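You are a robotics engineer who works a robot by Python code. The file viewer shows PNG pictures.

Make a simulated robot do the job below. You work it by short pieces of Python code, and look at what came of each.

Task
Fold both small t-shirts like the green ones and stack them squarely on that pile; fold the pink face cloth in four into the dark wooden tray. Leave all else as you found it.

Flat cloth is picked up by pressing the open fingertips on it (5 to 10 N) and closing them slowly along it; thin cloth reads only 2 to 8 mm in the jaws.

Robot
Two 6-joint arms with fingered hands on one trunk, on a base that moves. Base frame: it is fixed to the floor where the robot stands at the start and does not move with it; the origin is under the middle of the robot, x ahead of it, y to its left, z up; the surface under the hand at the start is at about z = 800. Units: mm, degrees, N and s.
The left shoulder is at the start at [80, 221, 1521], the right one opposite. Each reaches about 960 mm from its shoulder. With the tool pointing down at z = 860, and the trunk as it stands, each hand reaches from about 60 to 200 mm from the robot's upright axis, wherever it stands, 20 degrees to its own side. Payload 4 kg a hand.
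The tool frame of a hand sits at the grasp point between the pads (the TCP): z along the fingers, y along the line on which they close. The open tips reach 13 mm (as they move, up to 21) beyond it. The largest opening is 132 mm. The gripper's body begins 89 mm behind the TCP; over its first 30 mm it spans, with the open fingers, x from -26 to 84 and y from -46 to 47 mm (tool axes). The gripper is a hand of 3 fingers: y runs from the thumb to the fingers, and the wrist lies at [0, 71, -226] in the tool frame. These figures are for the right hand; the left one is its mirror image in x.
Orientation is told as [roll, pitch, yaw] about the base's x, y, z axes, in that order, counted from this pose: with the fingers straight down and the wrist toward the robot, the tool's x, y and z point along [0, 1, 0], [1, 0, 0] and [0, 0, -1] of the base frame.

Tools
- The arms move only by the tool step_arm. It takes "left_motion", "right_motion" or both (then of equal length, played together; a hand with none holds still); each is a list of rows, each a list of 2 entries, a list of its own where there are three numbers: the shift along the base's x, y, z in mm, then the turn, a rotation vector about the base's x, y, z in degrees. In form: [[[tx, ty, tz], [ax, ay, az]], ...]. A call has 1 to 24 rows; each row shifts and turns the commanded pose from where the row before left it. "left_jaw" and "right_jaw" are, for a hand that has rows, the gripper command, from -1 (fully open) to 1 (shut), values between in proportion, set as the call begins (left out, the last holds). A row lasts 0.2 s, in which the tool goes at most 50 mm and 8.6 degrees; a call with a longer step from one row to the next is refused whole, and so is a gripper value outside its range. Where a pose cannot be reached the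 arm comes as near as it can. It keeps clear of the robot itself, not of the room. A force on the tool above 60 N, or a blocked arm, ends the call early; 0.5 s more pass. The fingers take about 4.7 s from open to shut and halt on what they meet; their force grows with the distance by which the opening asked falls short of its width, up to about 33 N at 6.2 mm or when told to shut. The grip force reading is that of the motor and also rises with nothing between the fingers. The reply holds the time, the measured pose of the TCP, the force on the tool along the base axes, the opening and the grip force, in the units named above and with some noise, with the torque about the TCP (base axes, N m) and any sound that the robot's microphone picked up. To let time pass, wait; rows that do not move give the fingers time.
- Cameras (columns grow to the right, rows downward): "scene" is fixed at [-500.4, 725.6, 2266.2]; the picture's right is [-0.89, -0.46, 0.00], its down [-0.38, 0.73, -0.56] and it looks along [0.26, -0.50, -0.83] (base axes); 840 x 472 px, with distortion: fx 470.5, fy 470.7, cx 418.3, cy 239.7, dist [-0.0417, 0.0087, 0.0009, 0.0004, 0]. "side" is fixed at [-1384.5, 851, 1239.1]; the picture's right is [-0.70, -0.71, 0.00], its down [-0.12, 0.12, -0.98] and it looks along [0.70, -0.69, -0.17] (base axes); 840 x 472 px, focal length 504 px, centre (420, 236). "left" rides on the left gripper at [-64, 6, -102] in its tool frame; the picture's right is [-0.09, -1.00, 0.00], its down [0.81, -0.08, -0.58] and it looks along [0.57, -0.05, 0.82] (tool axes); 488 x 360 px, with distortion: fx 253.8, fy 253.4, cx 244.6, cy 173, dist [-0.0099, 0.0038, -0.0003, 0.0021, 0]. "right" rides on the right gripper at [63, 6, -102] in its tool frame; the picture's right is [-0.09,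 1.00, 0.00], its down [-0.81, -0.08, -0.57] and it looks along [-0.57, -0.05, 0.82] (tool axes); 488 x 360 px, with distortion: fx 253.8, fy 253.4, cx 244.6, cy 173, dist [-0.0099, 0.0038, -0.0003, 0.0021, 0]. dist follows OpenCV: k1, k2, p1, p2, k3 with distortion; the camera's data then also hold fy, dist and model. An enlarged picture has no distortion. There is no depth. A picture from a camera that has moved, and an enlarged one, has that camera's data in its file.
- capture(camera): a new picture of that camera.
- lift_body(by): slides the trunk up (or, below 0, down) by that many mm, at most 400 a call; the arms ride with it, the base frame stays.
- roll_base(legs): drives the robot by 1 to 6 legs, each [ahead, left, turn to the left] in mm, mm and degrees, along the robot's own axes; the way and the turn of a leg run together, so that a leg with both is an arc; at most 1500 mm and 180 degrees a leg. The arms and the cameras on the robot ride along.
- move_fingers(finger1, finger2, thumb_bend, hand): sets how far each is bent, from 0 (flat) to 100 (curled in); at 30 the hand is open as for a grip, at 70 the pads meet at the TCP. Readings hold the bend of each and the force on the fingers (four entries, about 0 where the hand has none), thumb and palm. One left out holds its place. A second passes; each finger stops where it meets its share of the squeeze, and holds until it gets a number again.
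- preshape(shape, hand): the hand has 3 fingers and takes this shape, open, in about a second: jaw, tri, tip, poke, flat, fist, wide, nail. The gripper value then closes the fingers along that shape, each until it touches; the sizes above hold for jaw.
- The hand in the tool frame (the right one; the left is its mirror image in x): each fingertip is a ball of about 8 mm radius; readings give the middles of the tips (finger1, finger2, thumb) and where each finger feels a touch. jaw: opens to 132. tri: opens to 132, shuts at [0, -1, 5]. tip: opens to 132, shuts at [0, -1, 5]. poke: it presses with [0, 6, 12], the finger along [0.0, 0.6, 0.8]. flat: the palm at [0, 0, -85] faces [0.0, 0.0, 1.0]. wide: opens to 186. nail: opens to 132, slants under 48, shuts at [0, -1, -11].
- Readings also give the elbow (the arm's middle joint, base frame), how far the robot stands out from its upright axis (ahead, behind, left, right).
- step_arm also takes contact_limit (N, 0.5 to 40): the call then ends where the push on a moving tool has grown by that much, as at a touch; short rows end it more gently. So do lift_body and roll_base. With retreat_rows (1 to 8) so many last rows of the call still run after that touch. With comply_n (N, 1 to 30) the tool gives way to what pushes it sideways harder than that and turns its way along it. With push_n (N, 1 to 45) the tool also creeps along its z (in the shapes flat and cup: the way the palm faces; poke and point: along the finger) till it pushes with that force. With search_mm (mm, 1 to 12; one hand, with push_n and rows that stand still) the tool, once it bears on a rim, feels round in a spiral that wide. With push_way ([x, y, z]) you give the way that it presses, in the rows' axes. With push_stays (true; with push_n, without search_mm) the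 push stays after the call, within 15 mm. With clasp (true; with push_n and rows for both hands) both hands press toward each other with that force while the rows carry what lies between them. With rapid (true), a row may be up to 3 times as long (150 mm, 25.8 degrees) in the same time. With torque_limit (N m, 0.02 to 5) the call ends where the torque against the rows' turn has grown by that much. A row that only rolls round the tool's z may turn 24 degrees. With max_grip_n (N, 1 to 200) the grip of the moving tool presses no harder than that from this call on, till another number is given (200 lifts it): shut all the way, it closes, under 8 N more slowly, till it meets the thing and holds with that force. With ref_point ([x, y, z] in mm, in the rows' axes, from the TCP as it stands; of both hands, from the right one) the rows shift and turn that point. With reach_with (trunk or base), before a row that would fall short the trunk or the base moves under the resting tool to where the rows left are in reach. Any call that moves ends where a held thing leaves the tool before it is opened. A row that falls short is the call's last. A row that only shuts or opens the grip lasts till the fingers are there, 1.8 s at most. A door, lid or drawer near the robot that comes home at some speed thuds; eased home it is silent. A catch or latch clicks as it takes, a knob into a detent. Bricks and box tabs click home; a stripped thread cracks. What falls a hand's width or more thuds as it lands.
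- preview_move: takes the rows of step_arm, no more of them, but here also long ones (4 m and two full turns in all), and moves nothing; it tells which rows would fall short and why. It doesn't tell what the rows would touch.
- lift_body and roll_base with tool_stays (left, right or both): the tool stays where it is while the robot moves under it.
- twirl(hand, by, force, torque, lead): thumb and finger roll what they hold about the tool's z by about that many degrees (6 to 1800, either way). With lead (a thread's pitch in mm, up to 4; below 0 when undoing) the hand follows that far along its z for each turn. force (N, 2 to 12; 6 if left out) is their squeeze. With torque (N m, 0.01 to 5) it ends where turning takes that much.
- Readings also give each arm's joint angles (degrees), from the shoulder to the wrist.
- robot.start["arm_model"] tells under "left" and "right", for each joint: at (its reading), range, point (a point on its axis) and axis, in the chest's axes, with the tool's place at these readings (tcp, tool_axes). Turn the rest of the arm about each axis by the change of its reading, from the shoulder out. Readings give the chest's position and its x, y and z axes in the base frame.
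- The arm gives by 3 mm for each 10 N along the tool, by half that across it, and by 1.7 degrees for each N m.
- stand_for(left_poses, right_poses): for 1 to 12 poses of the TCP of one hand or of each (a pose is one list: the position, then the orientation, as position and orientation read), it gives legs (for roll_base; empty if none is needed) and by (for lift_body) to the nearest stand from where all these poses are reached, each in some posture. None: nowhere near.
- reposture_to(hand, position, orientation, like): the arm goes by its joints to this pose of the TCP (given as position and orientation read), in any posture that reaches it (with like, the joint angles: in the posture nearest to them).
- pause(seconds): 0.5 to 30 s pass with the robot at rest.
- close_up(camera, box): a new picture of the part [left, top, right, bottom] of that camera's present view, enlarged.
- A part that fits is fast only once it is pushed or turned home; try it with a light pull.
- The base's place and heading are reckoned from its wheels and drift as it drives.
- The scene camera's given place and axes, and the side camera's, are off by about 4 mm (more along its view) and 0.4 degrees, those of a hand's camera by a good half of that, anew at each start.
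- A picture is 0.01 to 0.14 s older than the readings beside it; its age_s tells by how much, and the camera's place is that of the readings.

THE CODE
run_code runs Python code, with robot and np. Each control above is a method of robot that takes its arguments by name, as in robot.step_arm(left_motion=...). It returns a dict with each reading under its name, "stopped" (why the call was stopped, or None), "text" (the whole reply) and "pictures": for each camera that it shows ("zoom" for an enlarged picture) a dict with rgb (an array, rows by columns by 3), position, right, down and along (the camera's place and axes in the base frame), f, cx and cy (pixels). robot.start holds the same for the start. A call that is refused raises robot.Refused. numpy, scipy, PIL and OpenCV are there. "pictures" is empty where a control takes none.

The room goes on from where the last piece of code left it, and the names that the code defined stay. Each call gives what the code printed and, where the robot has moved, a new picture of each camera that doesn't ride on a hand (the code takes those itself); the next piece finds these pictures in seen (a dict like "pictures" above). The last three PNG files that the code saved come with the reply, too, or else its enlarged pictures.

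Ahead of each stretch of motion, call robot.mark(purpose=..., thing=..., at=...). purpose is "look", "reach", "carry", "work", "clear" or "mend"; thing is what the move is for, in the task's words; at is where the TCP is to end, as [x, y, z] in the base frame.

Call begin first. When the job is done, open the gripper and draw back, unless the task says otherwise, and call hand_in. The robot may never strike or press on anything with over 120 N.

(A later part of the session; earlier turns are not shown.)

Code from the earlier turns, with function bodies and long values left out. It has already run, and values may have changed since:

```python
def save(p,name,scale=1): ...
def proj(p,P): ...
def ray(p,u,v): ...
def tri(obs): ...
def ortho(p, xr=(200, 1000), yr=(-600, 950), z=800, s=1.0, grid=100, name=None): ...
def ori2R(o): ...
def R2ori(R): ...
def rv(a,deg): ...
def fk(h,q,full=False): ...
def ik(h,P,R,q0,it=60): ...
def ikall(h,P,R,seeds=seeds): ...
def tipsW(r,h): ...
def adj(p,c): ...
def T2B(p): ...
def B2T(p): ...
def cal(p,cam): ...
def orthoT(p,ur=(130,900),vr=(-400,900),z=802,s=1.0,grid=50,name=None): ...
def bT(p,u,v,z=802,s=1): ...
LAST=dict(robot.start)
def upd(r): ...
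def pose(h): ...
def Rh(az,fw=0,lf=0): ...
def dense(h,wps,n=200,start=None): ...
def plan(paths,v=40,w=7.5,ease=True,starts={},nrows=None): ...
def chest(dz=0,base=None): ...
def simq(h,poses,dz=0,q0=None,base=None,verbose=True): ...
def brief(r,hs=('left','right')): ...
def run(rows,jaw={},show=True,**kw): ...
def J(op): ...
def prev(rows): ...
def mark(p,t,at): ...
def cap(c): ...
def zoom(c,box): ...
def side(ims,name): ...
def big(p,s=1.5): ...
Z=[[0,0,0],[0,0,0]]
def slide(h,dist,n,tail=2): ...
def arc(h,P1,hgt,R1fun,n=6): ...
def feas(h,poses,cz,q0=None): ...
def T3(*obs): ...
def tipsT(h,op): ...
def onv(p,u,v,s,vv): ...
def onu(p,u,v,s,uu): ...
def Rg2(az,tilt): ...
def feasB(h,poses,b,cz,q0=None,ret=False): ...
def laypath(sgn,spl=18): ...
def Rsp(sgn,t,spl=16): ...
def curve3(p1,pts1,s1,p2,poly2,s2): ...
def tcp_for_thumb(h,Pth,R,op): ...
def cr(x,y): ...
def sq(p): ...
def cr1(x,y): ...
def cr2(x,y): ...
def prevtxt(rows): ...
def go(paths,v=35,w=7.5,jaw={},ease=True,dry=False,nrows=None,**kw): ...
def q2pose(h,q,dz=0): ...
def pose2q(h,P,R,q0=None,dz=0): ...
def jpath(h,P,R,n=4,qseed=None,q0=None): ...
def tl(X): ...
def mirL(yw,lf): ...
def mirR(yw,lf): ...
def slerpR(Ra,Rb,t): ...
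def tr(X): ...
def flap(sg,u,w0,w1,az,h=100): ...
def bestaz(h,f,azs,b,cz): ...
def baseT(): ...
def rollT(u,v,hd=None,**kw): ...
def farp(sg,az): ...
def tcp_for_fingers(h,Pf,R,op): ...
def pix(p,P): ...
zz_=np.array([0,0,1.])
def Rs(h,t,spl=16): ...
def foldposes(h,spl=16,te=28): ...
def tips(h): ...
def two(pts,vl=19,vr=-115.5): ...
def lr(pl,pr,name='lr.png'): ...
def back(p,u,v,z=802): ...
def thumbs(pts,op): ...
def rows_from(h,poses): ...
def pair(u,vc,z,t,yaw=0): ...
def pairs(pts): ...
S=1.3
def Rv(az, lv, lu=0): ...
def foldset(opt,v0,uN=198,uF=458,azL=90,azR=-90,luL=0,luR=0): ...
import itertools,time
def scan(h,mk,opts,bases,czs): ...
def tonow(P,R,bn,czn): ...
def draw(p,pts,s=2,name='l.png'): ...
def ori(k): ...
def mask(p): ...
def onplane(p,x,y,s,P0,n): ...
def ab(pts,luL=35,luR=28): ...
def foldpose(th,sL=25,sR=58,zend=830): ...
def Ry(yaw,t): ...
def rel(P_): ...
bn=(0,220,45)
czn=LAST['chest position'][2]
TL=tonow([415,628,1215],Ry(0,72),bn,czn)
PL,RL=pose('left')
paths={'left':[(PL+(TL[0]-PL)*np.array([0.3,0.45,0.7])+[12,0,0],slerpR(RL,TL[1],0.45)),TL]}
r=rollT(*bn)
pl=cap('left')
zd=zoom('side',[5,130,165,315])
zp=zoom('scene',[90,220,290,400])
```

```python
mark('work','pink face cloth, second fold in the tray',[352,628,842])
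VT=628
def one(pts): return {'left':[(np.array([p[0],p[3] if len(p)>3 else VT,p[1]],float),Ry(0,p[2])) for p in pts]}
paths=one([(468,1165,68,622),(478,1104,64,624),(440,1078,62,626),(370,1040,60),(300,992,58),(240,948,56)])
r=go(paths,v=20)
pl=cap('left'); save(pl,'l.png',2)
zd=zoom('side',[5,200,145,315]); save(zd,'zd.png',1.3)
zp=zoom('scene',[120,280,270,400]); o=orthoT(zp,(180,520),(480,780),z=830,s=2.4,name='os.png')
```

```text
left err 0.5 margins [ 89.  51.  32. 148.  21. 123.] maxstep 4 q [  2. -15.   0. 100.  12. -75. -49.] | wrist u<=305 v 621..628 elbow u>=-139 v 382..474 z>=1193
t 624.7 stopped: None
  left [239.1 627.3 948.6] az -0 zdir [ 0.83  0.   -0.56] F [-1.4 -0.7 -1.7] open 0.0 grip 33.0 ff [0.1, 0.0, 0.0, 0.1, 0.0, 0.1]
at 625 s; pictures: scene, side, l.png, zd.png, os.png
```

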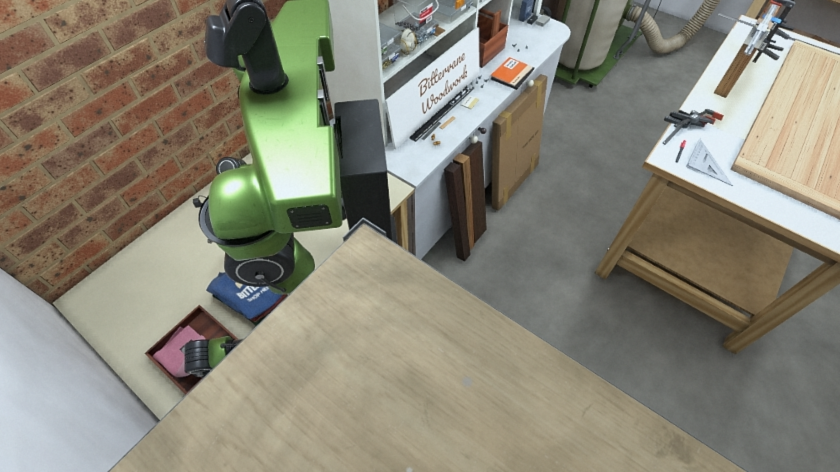

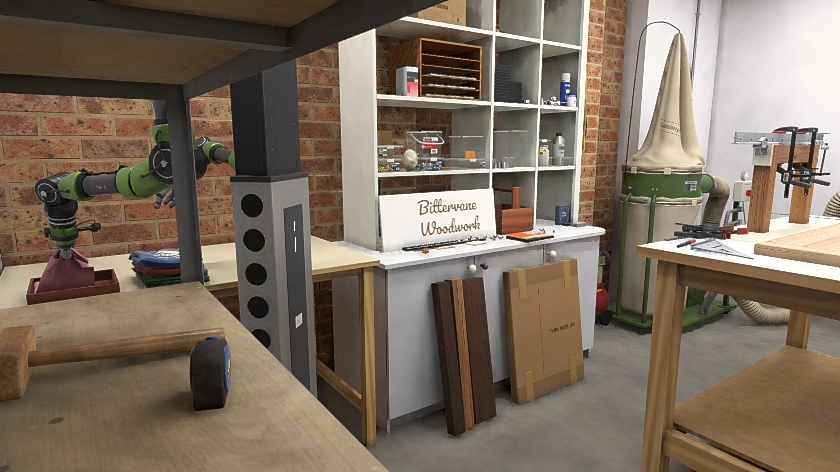

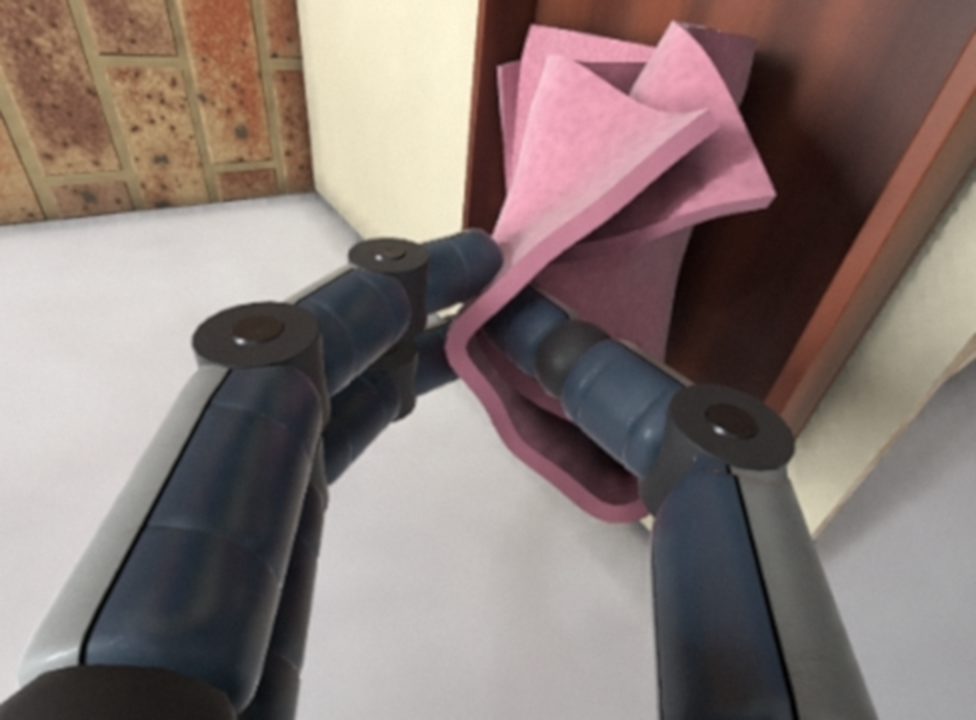

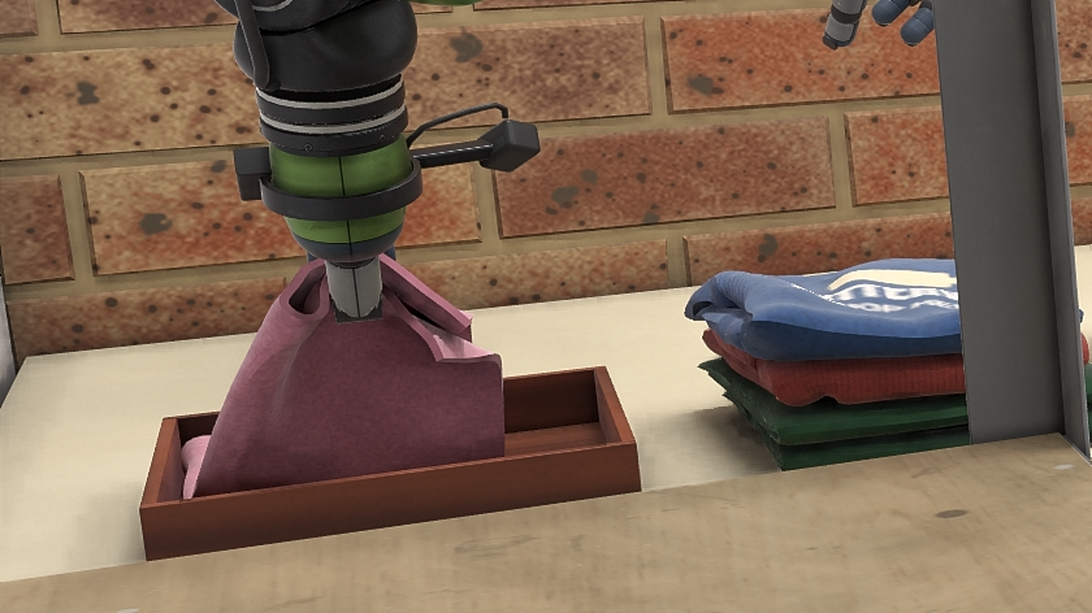

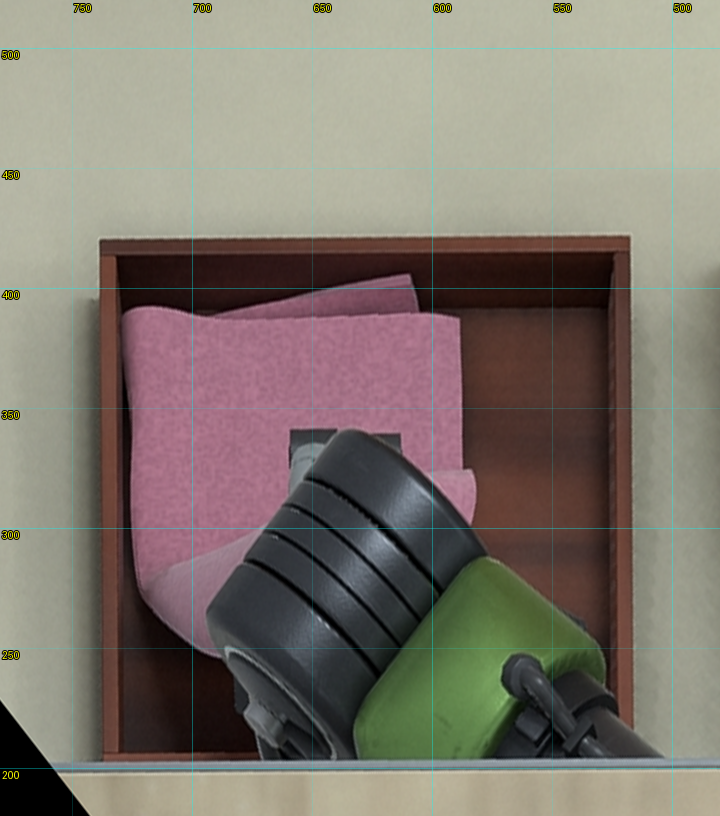

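```python
r=go(one([(212,936,56,612),(182,922,56,598)]),v=12)
pl=cap('left'); save(pl,'l.png',2)
zd=zoom('side',[5,200,145,315]); save(zd,'zd.png',1.3)
zp=zoom('scene',[120,280,270,400]); o=orthoT(zp,(180,520),(480,780),z=815,s=2.4,name='os.png')
```

```text
left err 0.3 margins [ 99.  43.  45. 151.  41. 116.] maxstep 2 q [  8. -23.   0. 102.  13. -69. -56.] | wrist u<=86 v 597..623 elbow u>=-166 v 338..377 z>=1199
t 627.0 stopped: None
  left [182.3 598.6 922.7] az 0 zdir [ 0.83 -0.   -0.56] F [-0.9 -0.5 -1.7] open 0.0 grip 33.2 ff [0.0, 0.1, 0.0, 0.0, 0.0, 0.0]
at 627 s; pictures: scene, side, l.png, zd.png, os.png
```

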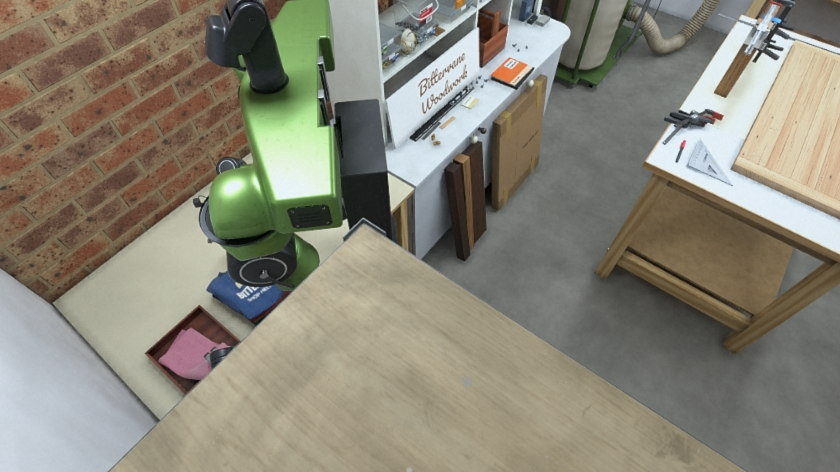

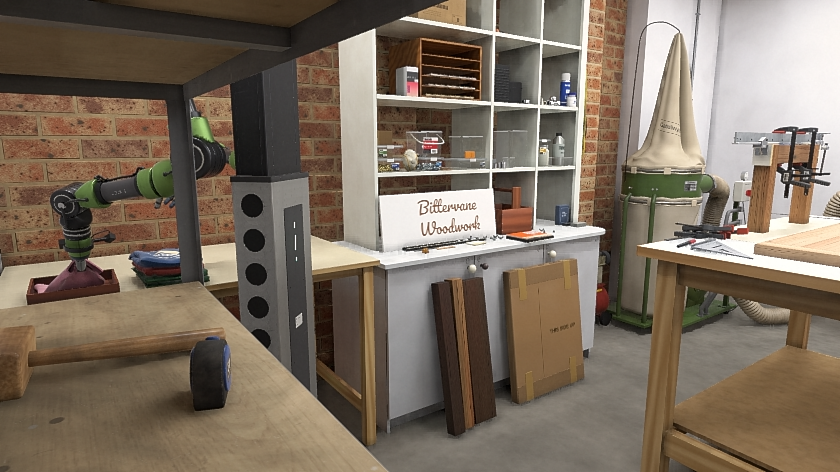

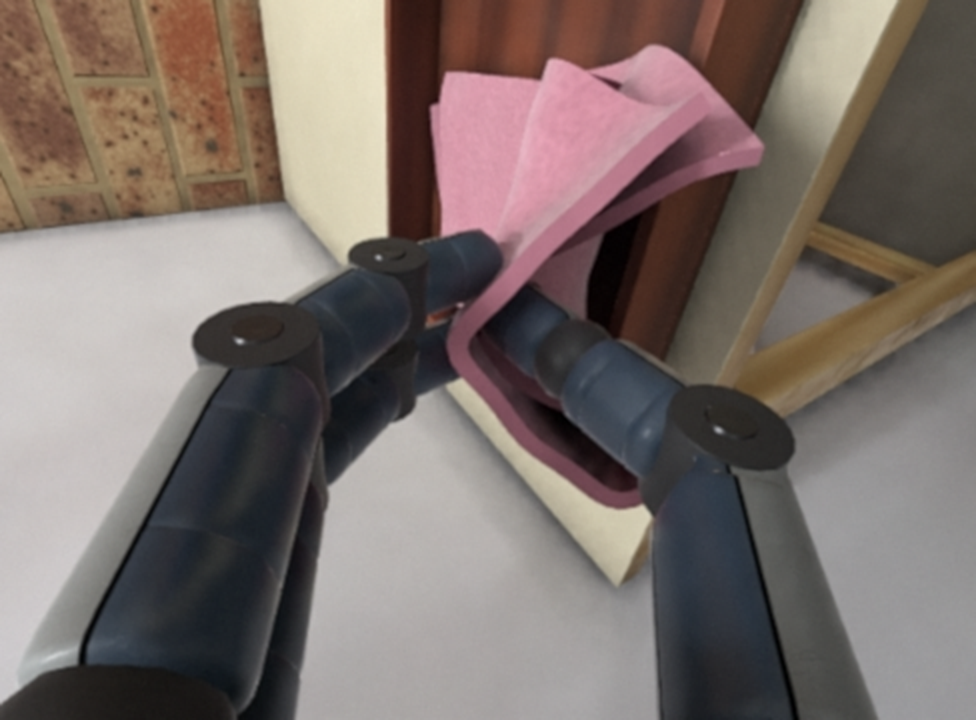

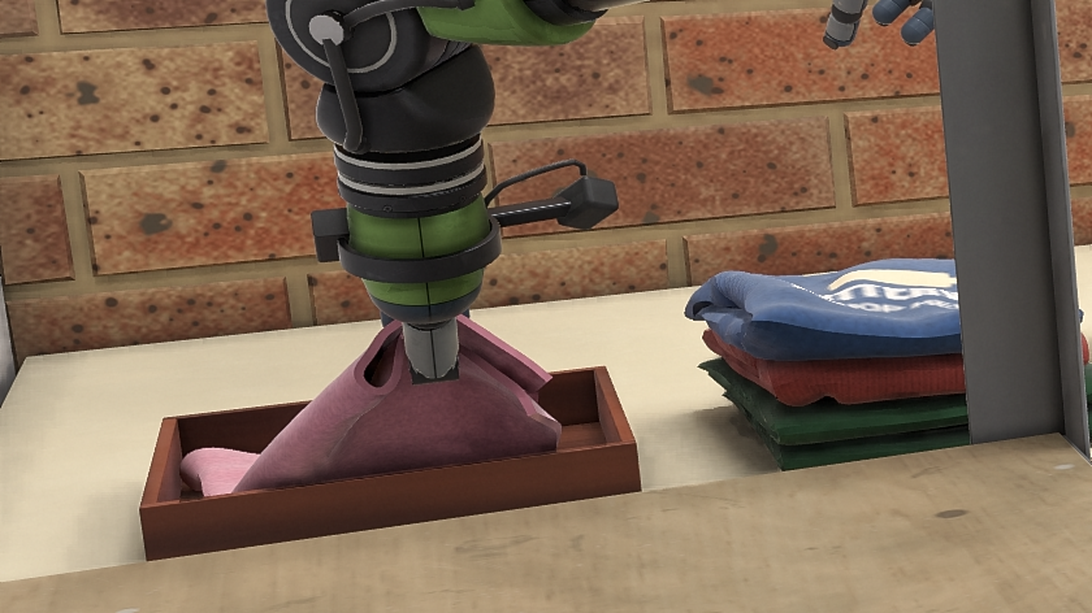

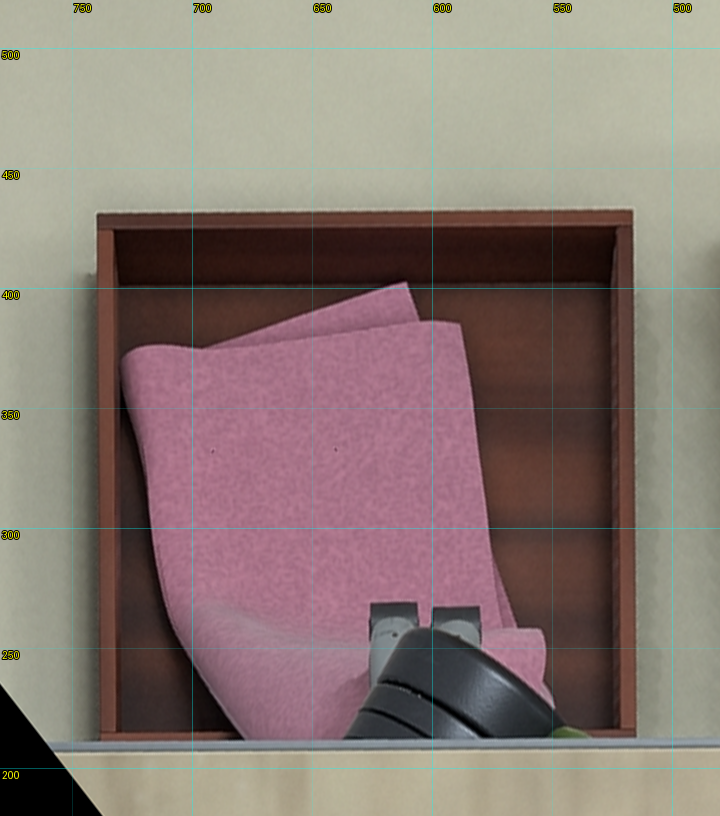

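```python
print('A',bT(pl,448,72,817,2),'D',bT(pl,432,107,812,2),' scene A',386,589,' D',402,611)
print('tray far inner floor edge',bT(pl,441,30,809,2),bT(pl,436,200,809,2))
Ah=bT(pl,448,72,817,2); off=np.array([Ah[0]-385,Ah[1]-589,0]); print(off)
def oneY(pts): return {'left':[(np.array([u_,v_,z_],float),Ry(y_,t_)) for u_,v_,z_,t_,y_ in pts]}
pts=[(222,620,936,50,4),(272,638,930,42,8),(318,649,898,35,10),(340,653,868,31,10)]
paths=oneY([(u_+off[0],v_+off[1],z_,t_,y_) for u_,v_,z_,t_,y_ in pts])
go(paths,v=16,dry=True)
```

```text
A [384.  575.7 817. ] D [410.4 599.5 812. ]  scene A 386 589  D 402 611
tray far inner floor edge [407.6 557.  809. ] [406.3 659.3 809. ]
[ -1.  -13.3   0. ]
left err 0.5 margins [ 91.  44.  44. 152.  27. 120.] maxstep 7 q [-16.  11.   0.  66.  -3. -86. -18.] | wrist u<=284 v 597..629 elbow u>=-166 v 344..476 z>=1193
ok 13 rows
at 627 s; pictures: scene, side
```

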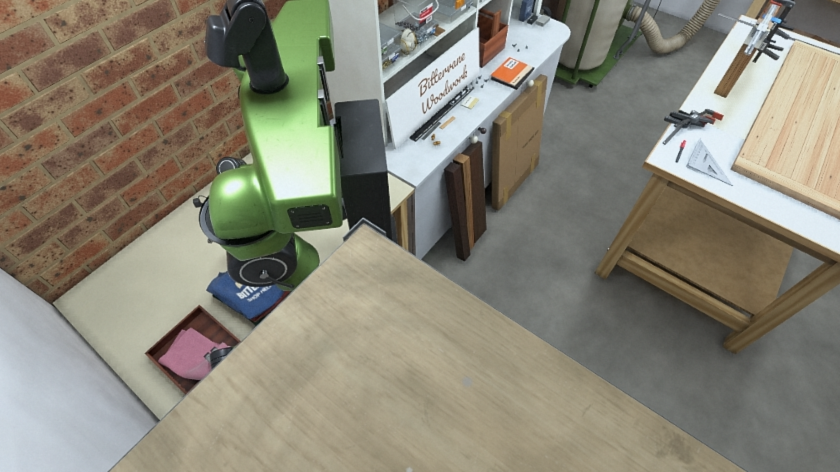

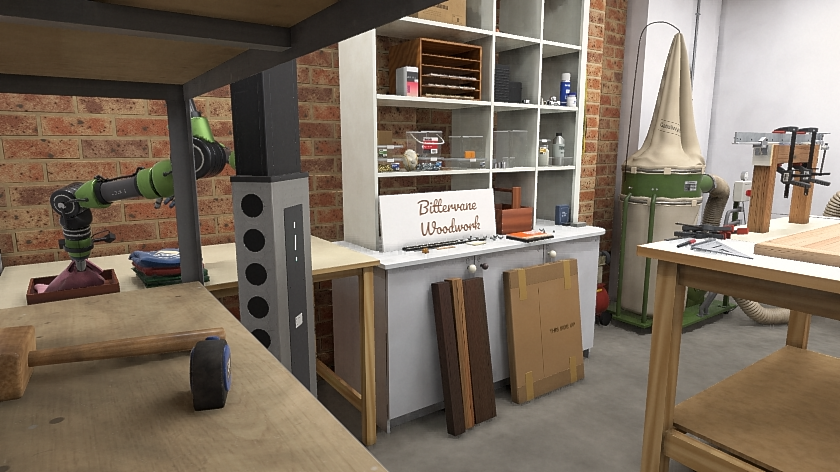

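```python
r=go(paths,v=16)
pl=cap('left'); save(pl,'l.png',2)
zd=zoom('side',[5,215,125,315]); save(zd,'zd.png',1.3)
zp=zoom('scene',[120,280,270,400]); o=orthoT(zp,(180,520),(480,780),z=822,s=2.4,name='os.png')
```

```text
left err 0.5 margins [ 91.  44.  44. 152.  27. 120.] maxstep 7 q [-16.  11.   0.  66.  -3. -86. -18.] | wrist u<=284 v 597..629 elbow u>=-166 v 344..476 z>=1193
t 630.0 stopped: None
  left [339.3 638.8 867.5] az 10 zdir [ 0.51  0.09 -0.85] F [-0.6  0.3 -0.4] open 0.0 grip 33.0 ff [0.0, 0.1, 0.1, 0.0, 0.0, 0.0]
at 630 s; pictures: scene, side, l.png, zd.png, os.png
```

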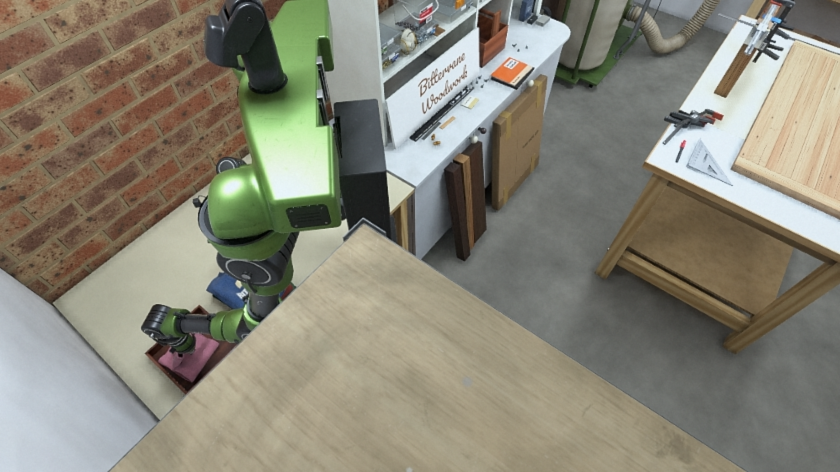

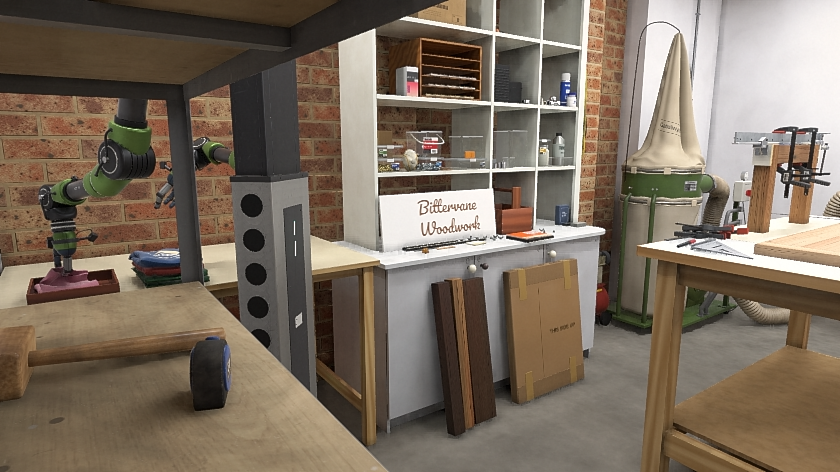

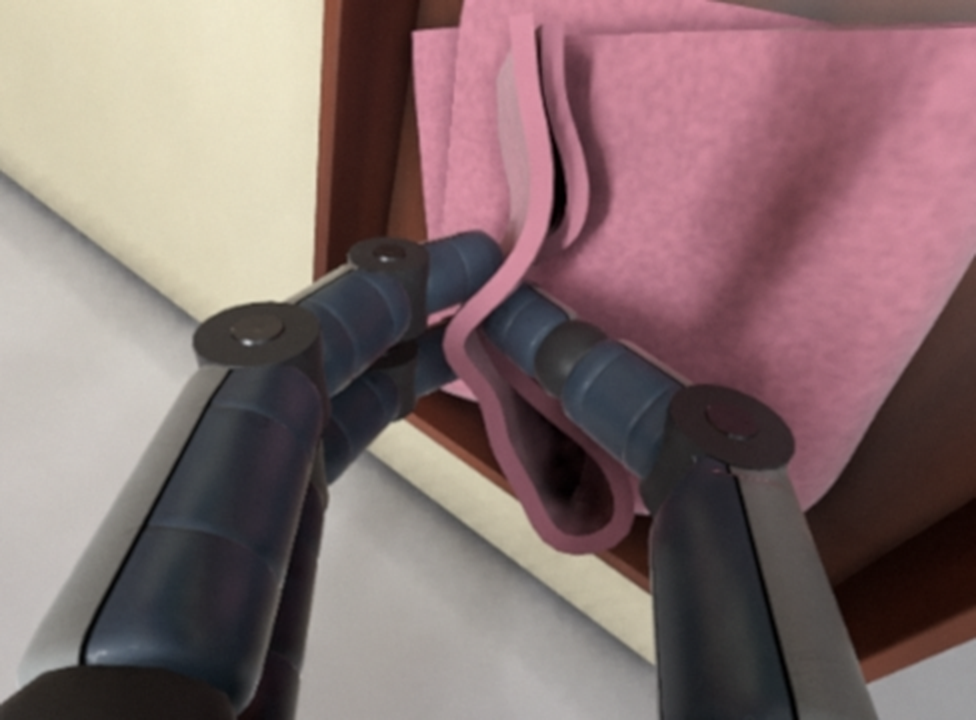

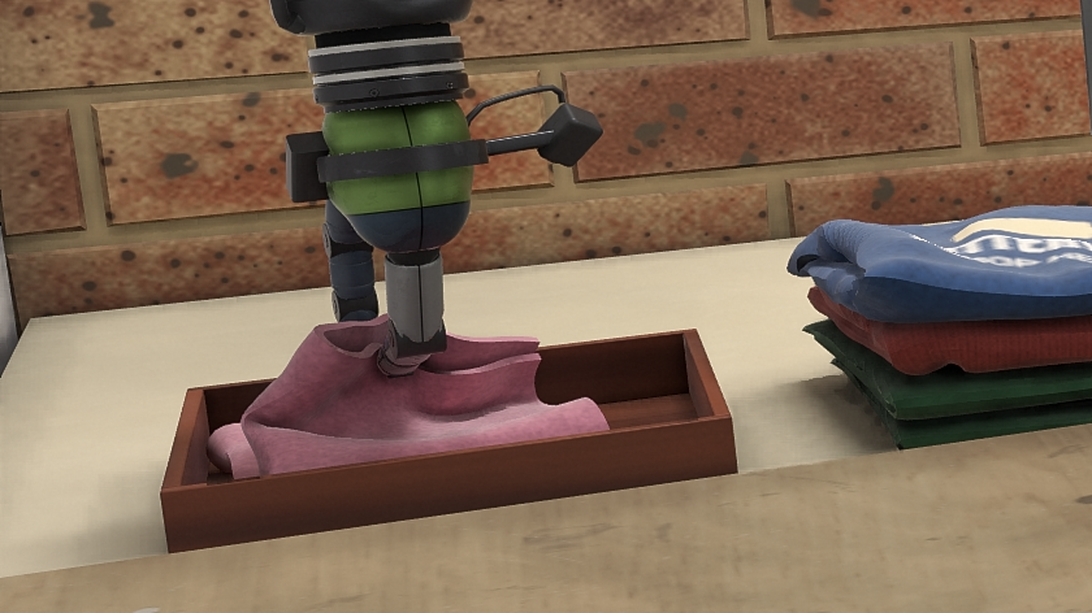

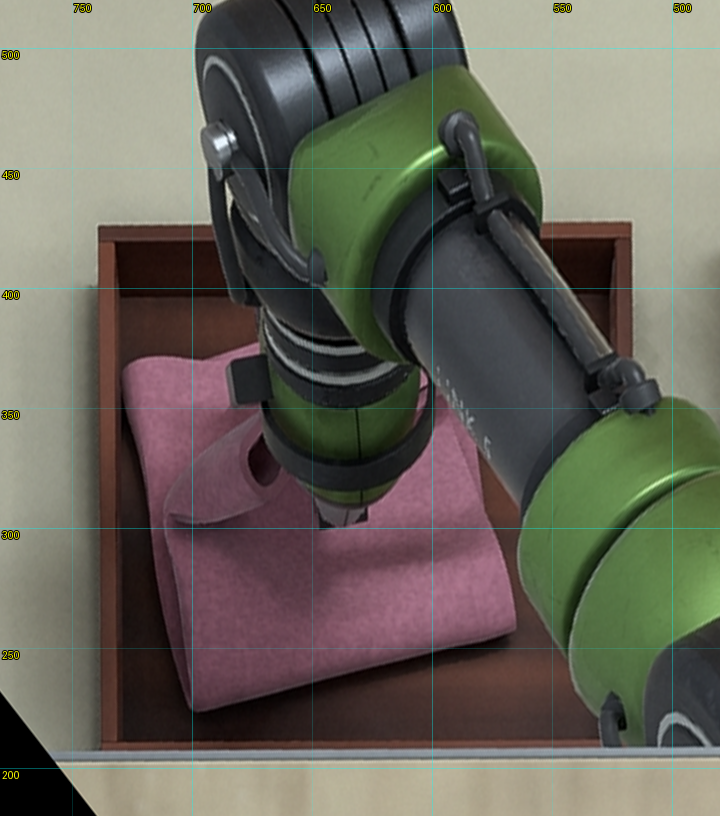

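```python
r=go(oneY([(354,643,850,30,11)]),v=9)
pl0=cap('left')
P_,R_=pose('left')
r=run({'left':[[T2B(R_[:,1]*3.0).tolist(),[0,0,0]]]*4+[Z]},jaw={'left':J(24)})
pl1=cap('left'); lr(pl0,pl1,'lr0.png')
zd=zoom('side',[5,215,125,315]); save(zd,'zd.png',1.3)
print(tips('left').tolist())
```

```text
left err 0.3 margins [ 90.  77.  55. 161.  30. 155.] maxstep 3 q [-17.  15.   0.  57.  -3. -82. -16.] | wrist u<=303 v 629..633 elbow u>=0 v 477..488 z>=1210
t 631.4 stopped: None
  left [353.5 643.5 849.7] az 11 zdir [ 0.49  0.1  -0.87] F [-0.8  0.1  0. ] open 0.0 grip 33.4 ff [0.0, 0.0, 0.1, 0.0, 0.1, 0.0]
t 632.8 stopped: None
  left [364.  645.6 855.4] az 11 zdir [ 0.49  0.1  -0.87] F [-0.8 -0.2 -0.1] open 24.3 grip 0.0 ff [0.0, 0.0, 0.1, 0.0, 0.0, 0.1]
[[386.1, 637.6, 861.5], [381.1, 660.9, 861.4], [347.8, 642.1, 841.7]]
at 633 s; pictures: scene, side, lr0.png, zd.png
```

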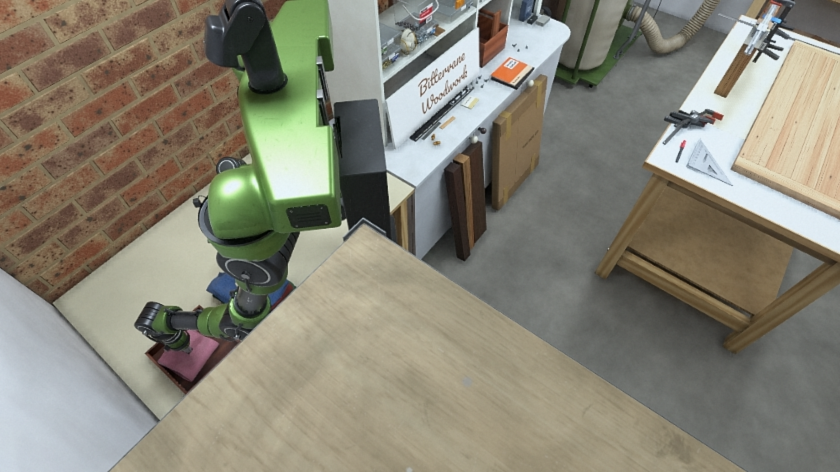

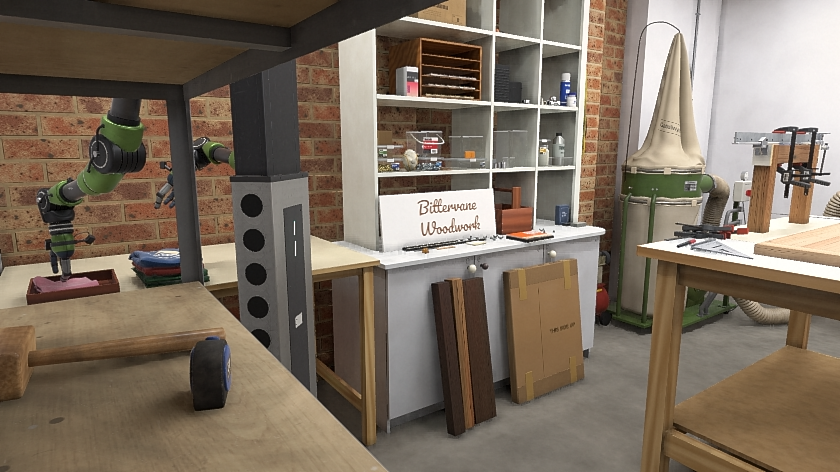

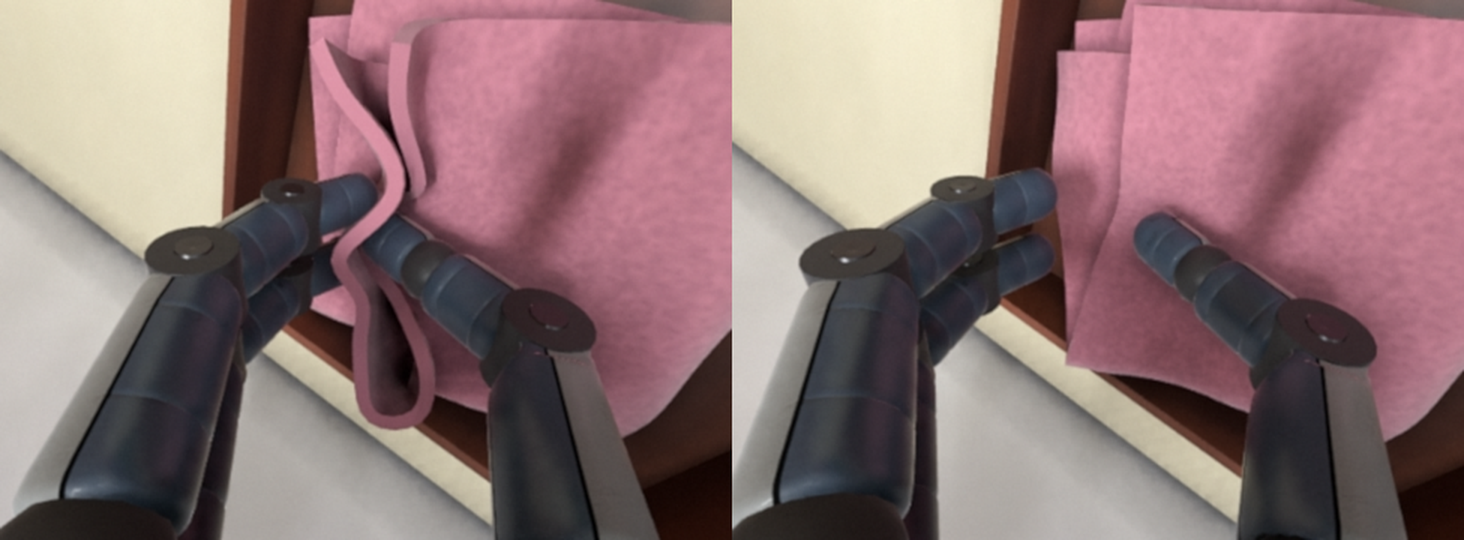

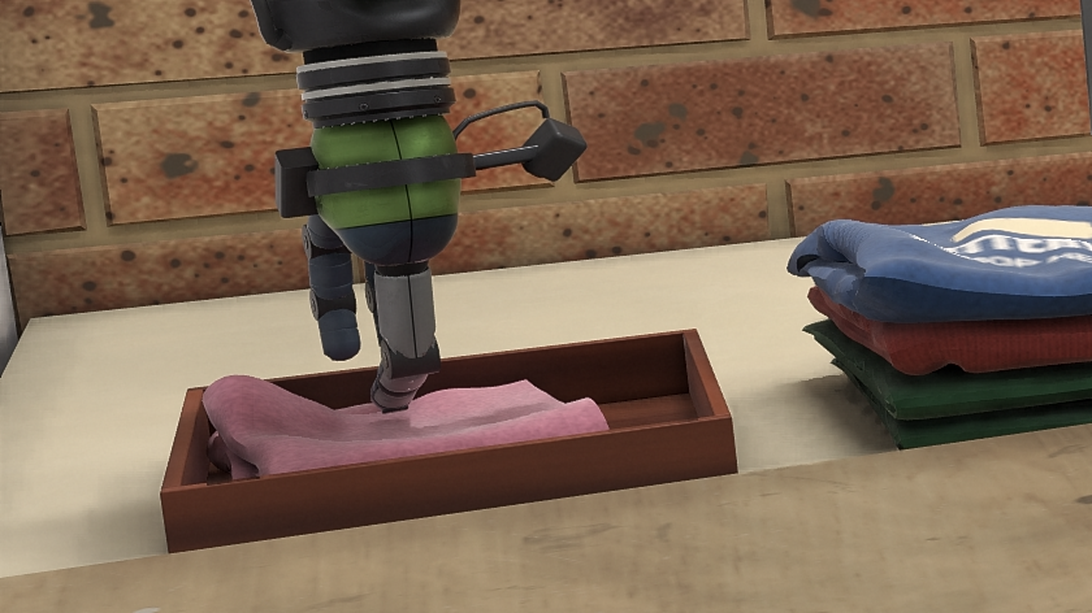

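```python
mark('clear','pink face cloth',[300,600,1000])
r=go(oneY([(358,644,900,33,11),(300,600,1000,46,8)]),v=28)
pl=cap('left'); save(pl,'l.png',2)
zd=zoom('side',[5,235,125,315]); save(zd,'zd.png',1.3)
zp=zoom('scene',[130,295,250,400]); o1=orthoT(zp,(180,440),(500,760),z=822,s=2.6); o2=orthoT(pl,(180,440),(487,747),z=822,s=2.6); side([o1,o2],'o.png')
```

```text
left err 0.3 margins [ 90.  58.  40. 161.  22. 151.] maxstep 8 q [-15.  -8.   0. 107.   2. -93. -21.] | wrist u<=309 v 584..634 elbow u>=-112 v 417..487 z>=1193
t 634.9 stopped: None
  left [ 300.2  600.4 1001. ] az 8 zdir [ 0.71  0.1  -0.7 ] F [-0.8 -0.1 -1.4] open 24.1 grip 0.1 ff [0.0, 0.1, 0.0, 0.0, 0.0, 0.0]
at 635 s; pictures: scene, side, l.png, zd.png, o.png
```

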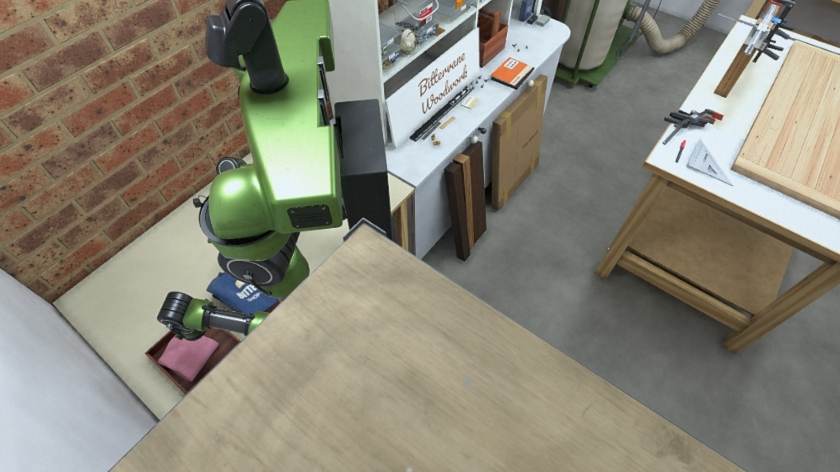

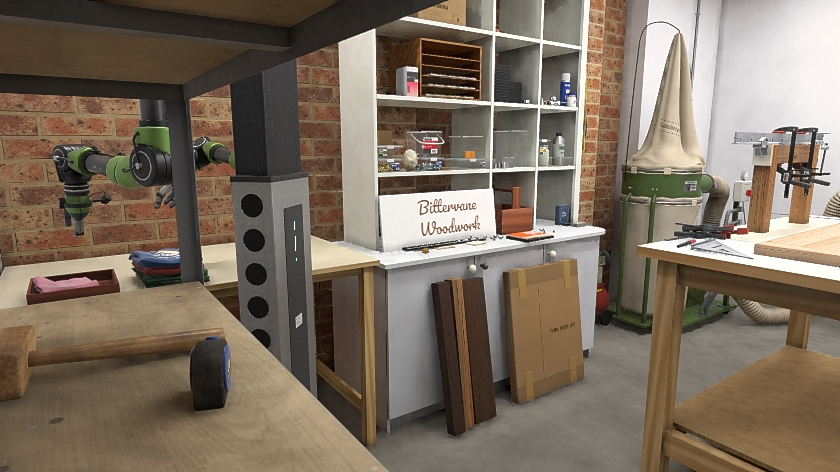

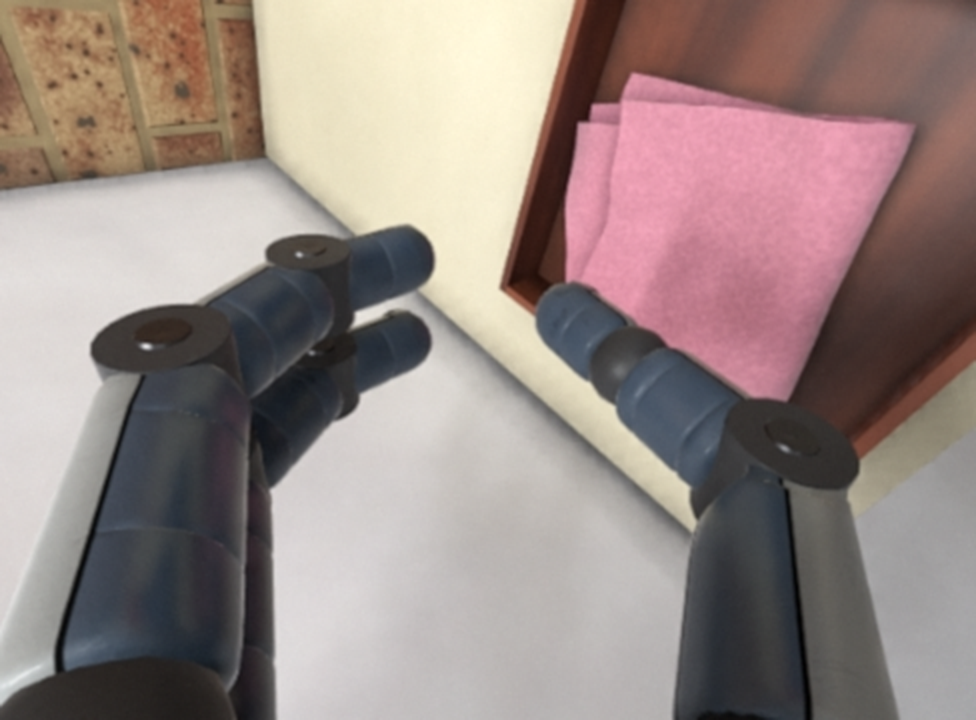

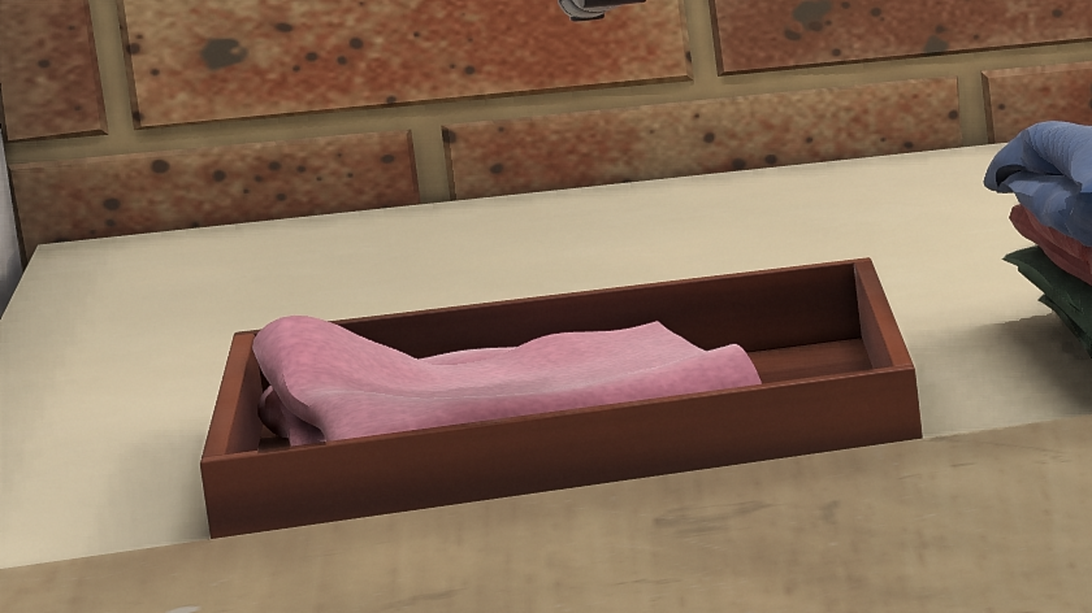

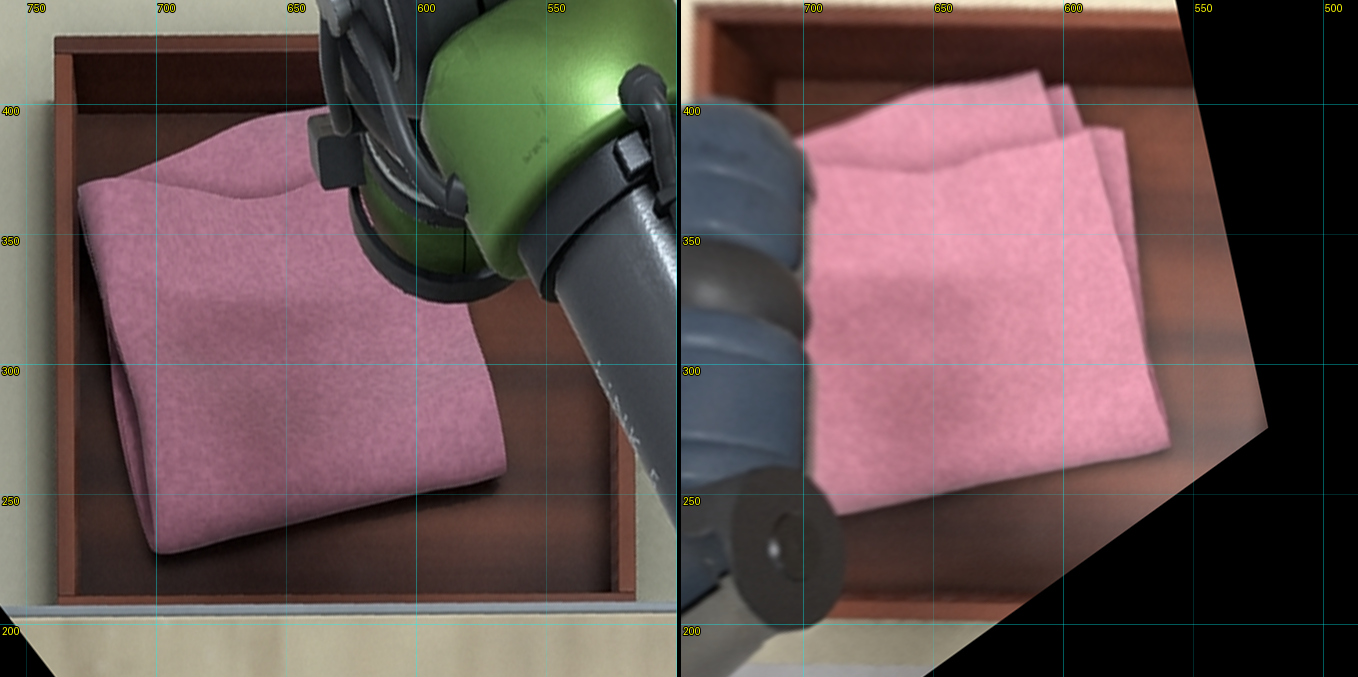

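```python
pr=cap('right'); save(pr,'r.png',2)
zd=zoom('side',[122,238,212,292]); save(zd,'zd.png',1.3)
o2=orthoT(pr,(150,520),(200,520),z=905,s=2.2,name='o.png')
```

```text
at 635 s; pictures: r.png, zd.png, o.png
```

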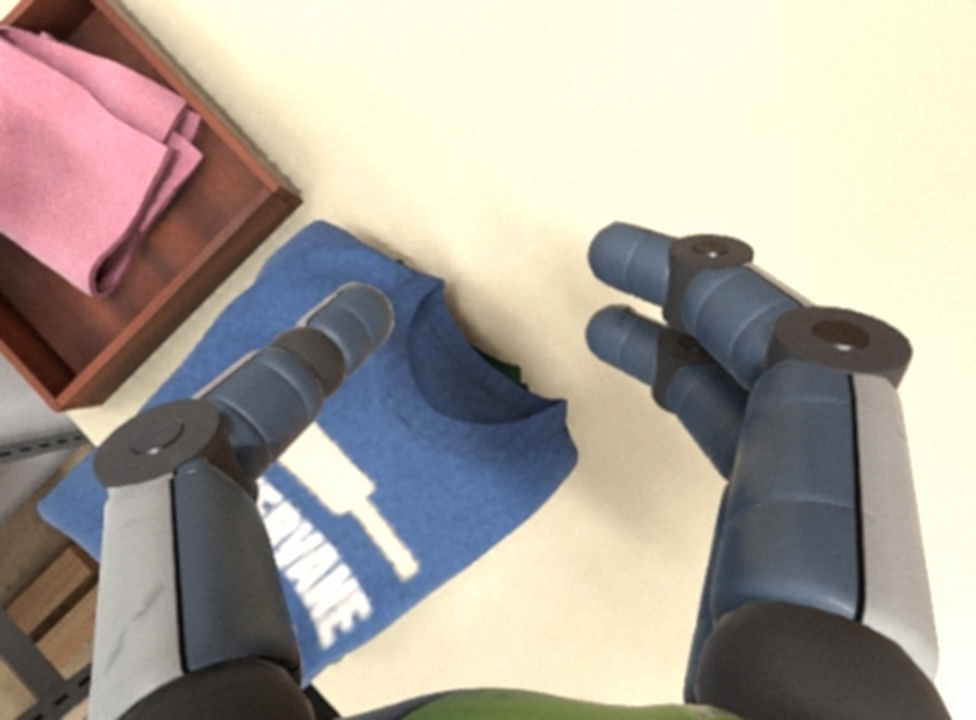

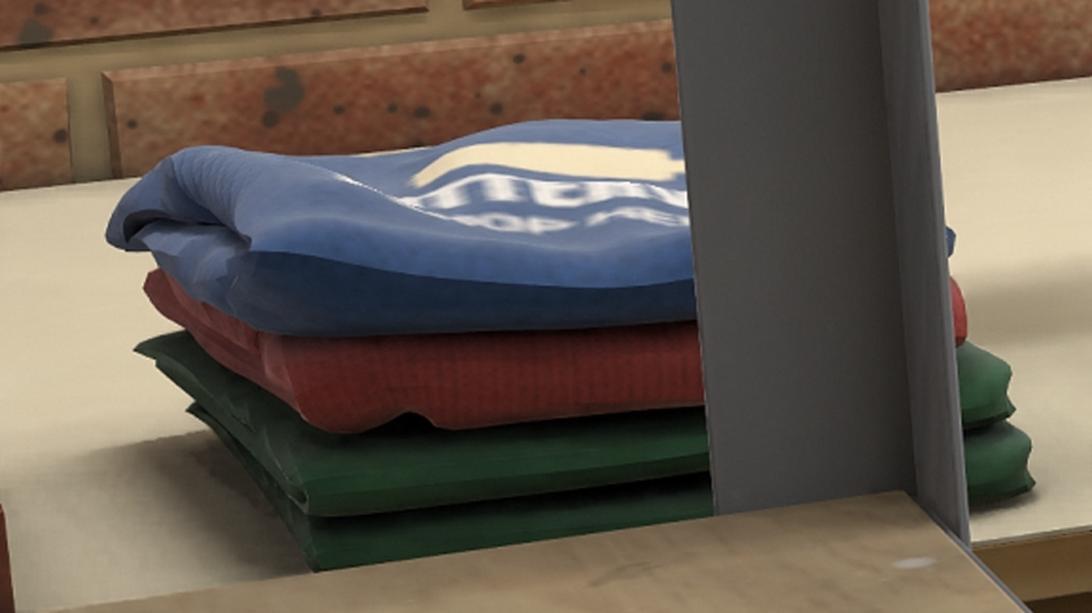

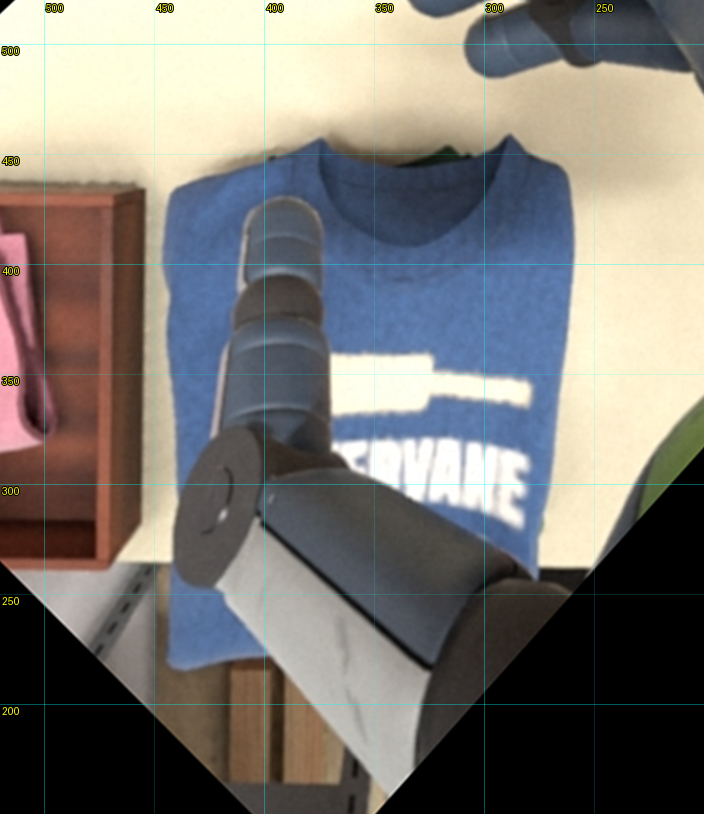

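```python
mark('clear','finished stack and tray',[270,590,1130])
PL,RL=pose('left'); PR,RR=pose('right')
paths={'left':[(np.array([275,590,1125.]),Ry(8,64))],'right':[(np.array([490,160,1100.]),rv(zz_,-12)@rv(np.array([-0.77,0.64,0]),-12)@RR)]}
go(paths,v=22,dry=True)
r=go(paths,v=14,jaw={'left':-1,'right':-1})
time.sleep(1.5)
r=robot.pause(seconds=1.0); upd(r); brief(r)
zp=zoom('scene',[120,230,320,410]); save(zp,'zp.png',1.3)
zd=zoom('side',[10,225,220,315]); save(zd,'zd.png',1.3)
pr=cap('right'); save(pr,'r.png',2)
```

```text
left err 0.3 margins [ 92.  47.  18. 153.  22. 147.] maxstep 3 q [-10. -19.   0. 129.  11. -89. -25.] | wrist u<=184 v 566..583 elbow u>=-169 v 376..415 z>=1194
right err 24.7 margins [ 34.  39.  19. 103.   0. 121.] maxstep 6 q [  73.  -24.    0.  128.   61. -115.   29.] | wrist u<=431 v 2..178 elbow u>=75 v 76..167 z>=1210
right hand would fall short: row 4, 5, 6, 7, 8, 9, 10 (row 4: the arm would meet the robot's body; short by 21.0 mm and 2.0 degrees; the last pose is in reach with the trunk moved by -500.0 mm; with reach_with the robot looks for a place from which the rows are in reach)
left fingertips at the last pose, as now bent (base frame): [[386.0, 520.0, 1140.0], [387.0, 544.0, 1140.0], [367.0, 533.0, 1104.0]]
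right fingertips at the last pose, as now bent (base frame): [[536.0, 49.0, 1106.0], [522.0, 41.0, 1088.0], [497.0, 104.0, 1098.0]]

Traceback (most recent call last):
  File "code261", line 4, in <module>
    go(paths,v=22,dry=True)
    ~~^^^^^^^^^^^^^^^^^^^^^
  File "code108", line 12, in go
    if bad: raise RuntimeError('path not OK, nothing moved')
            ^^^^^^^^^^^^^^^^^^^^^^^^^^^^^^^^^^^^^^^^^^^^^^^^
RuntimeError: path not OK, nothing moved
at 635 s; pictures: scene, side
```

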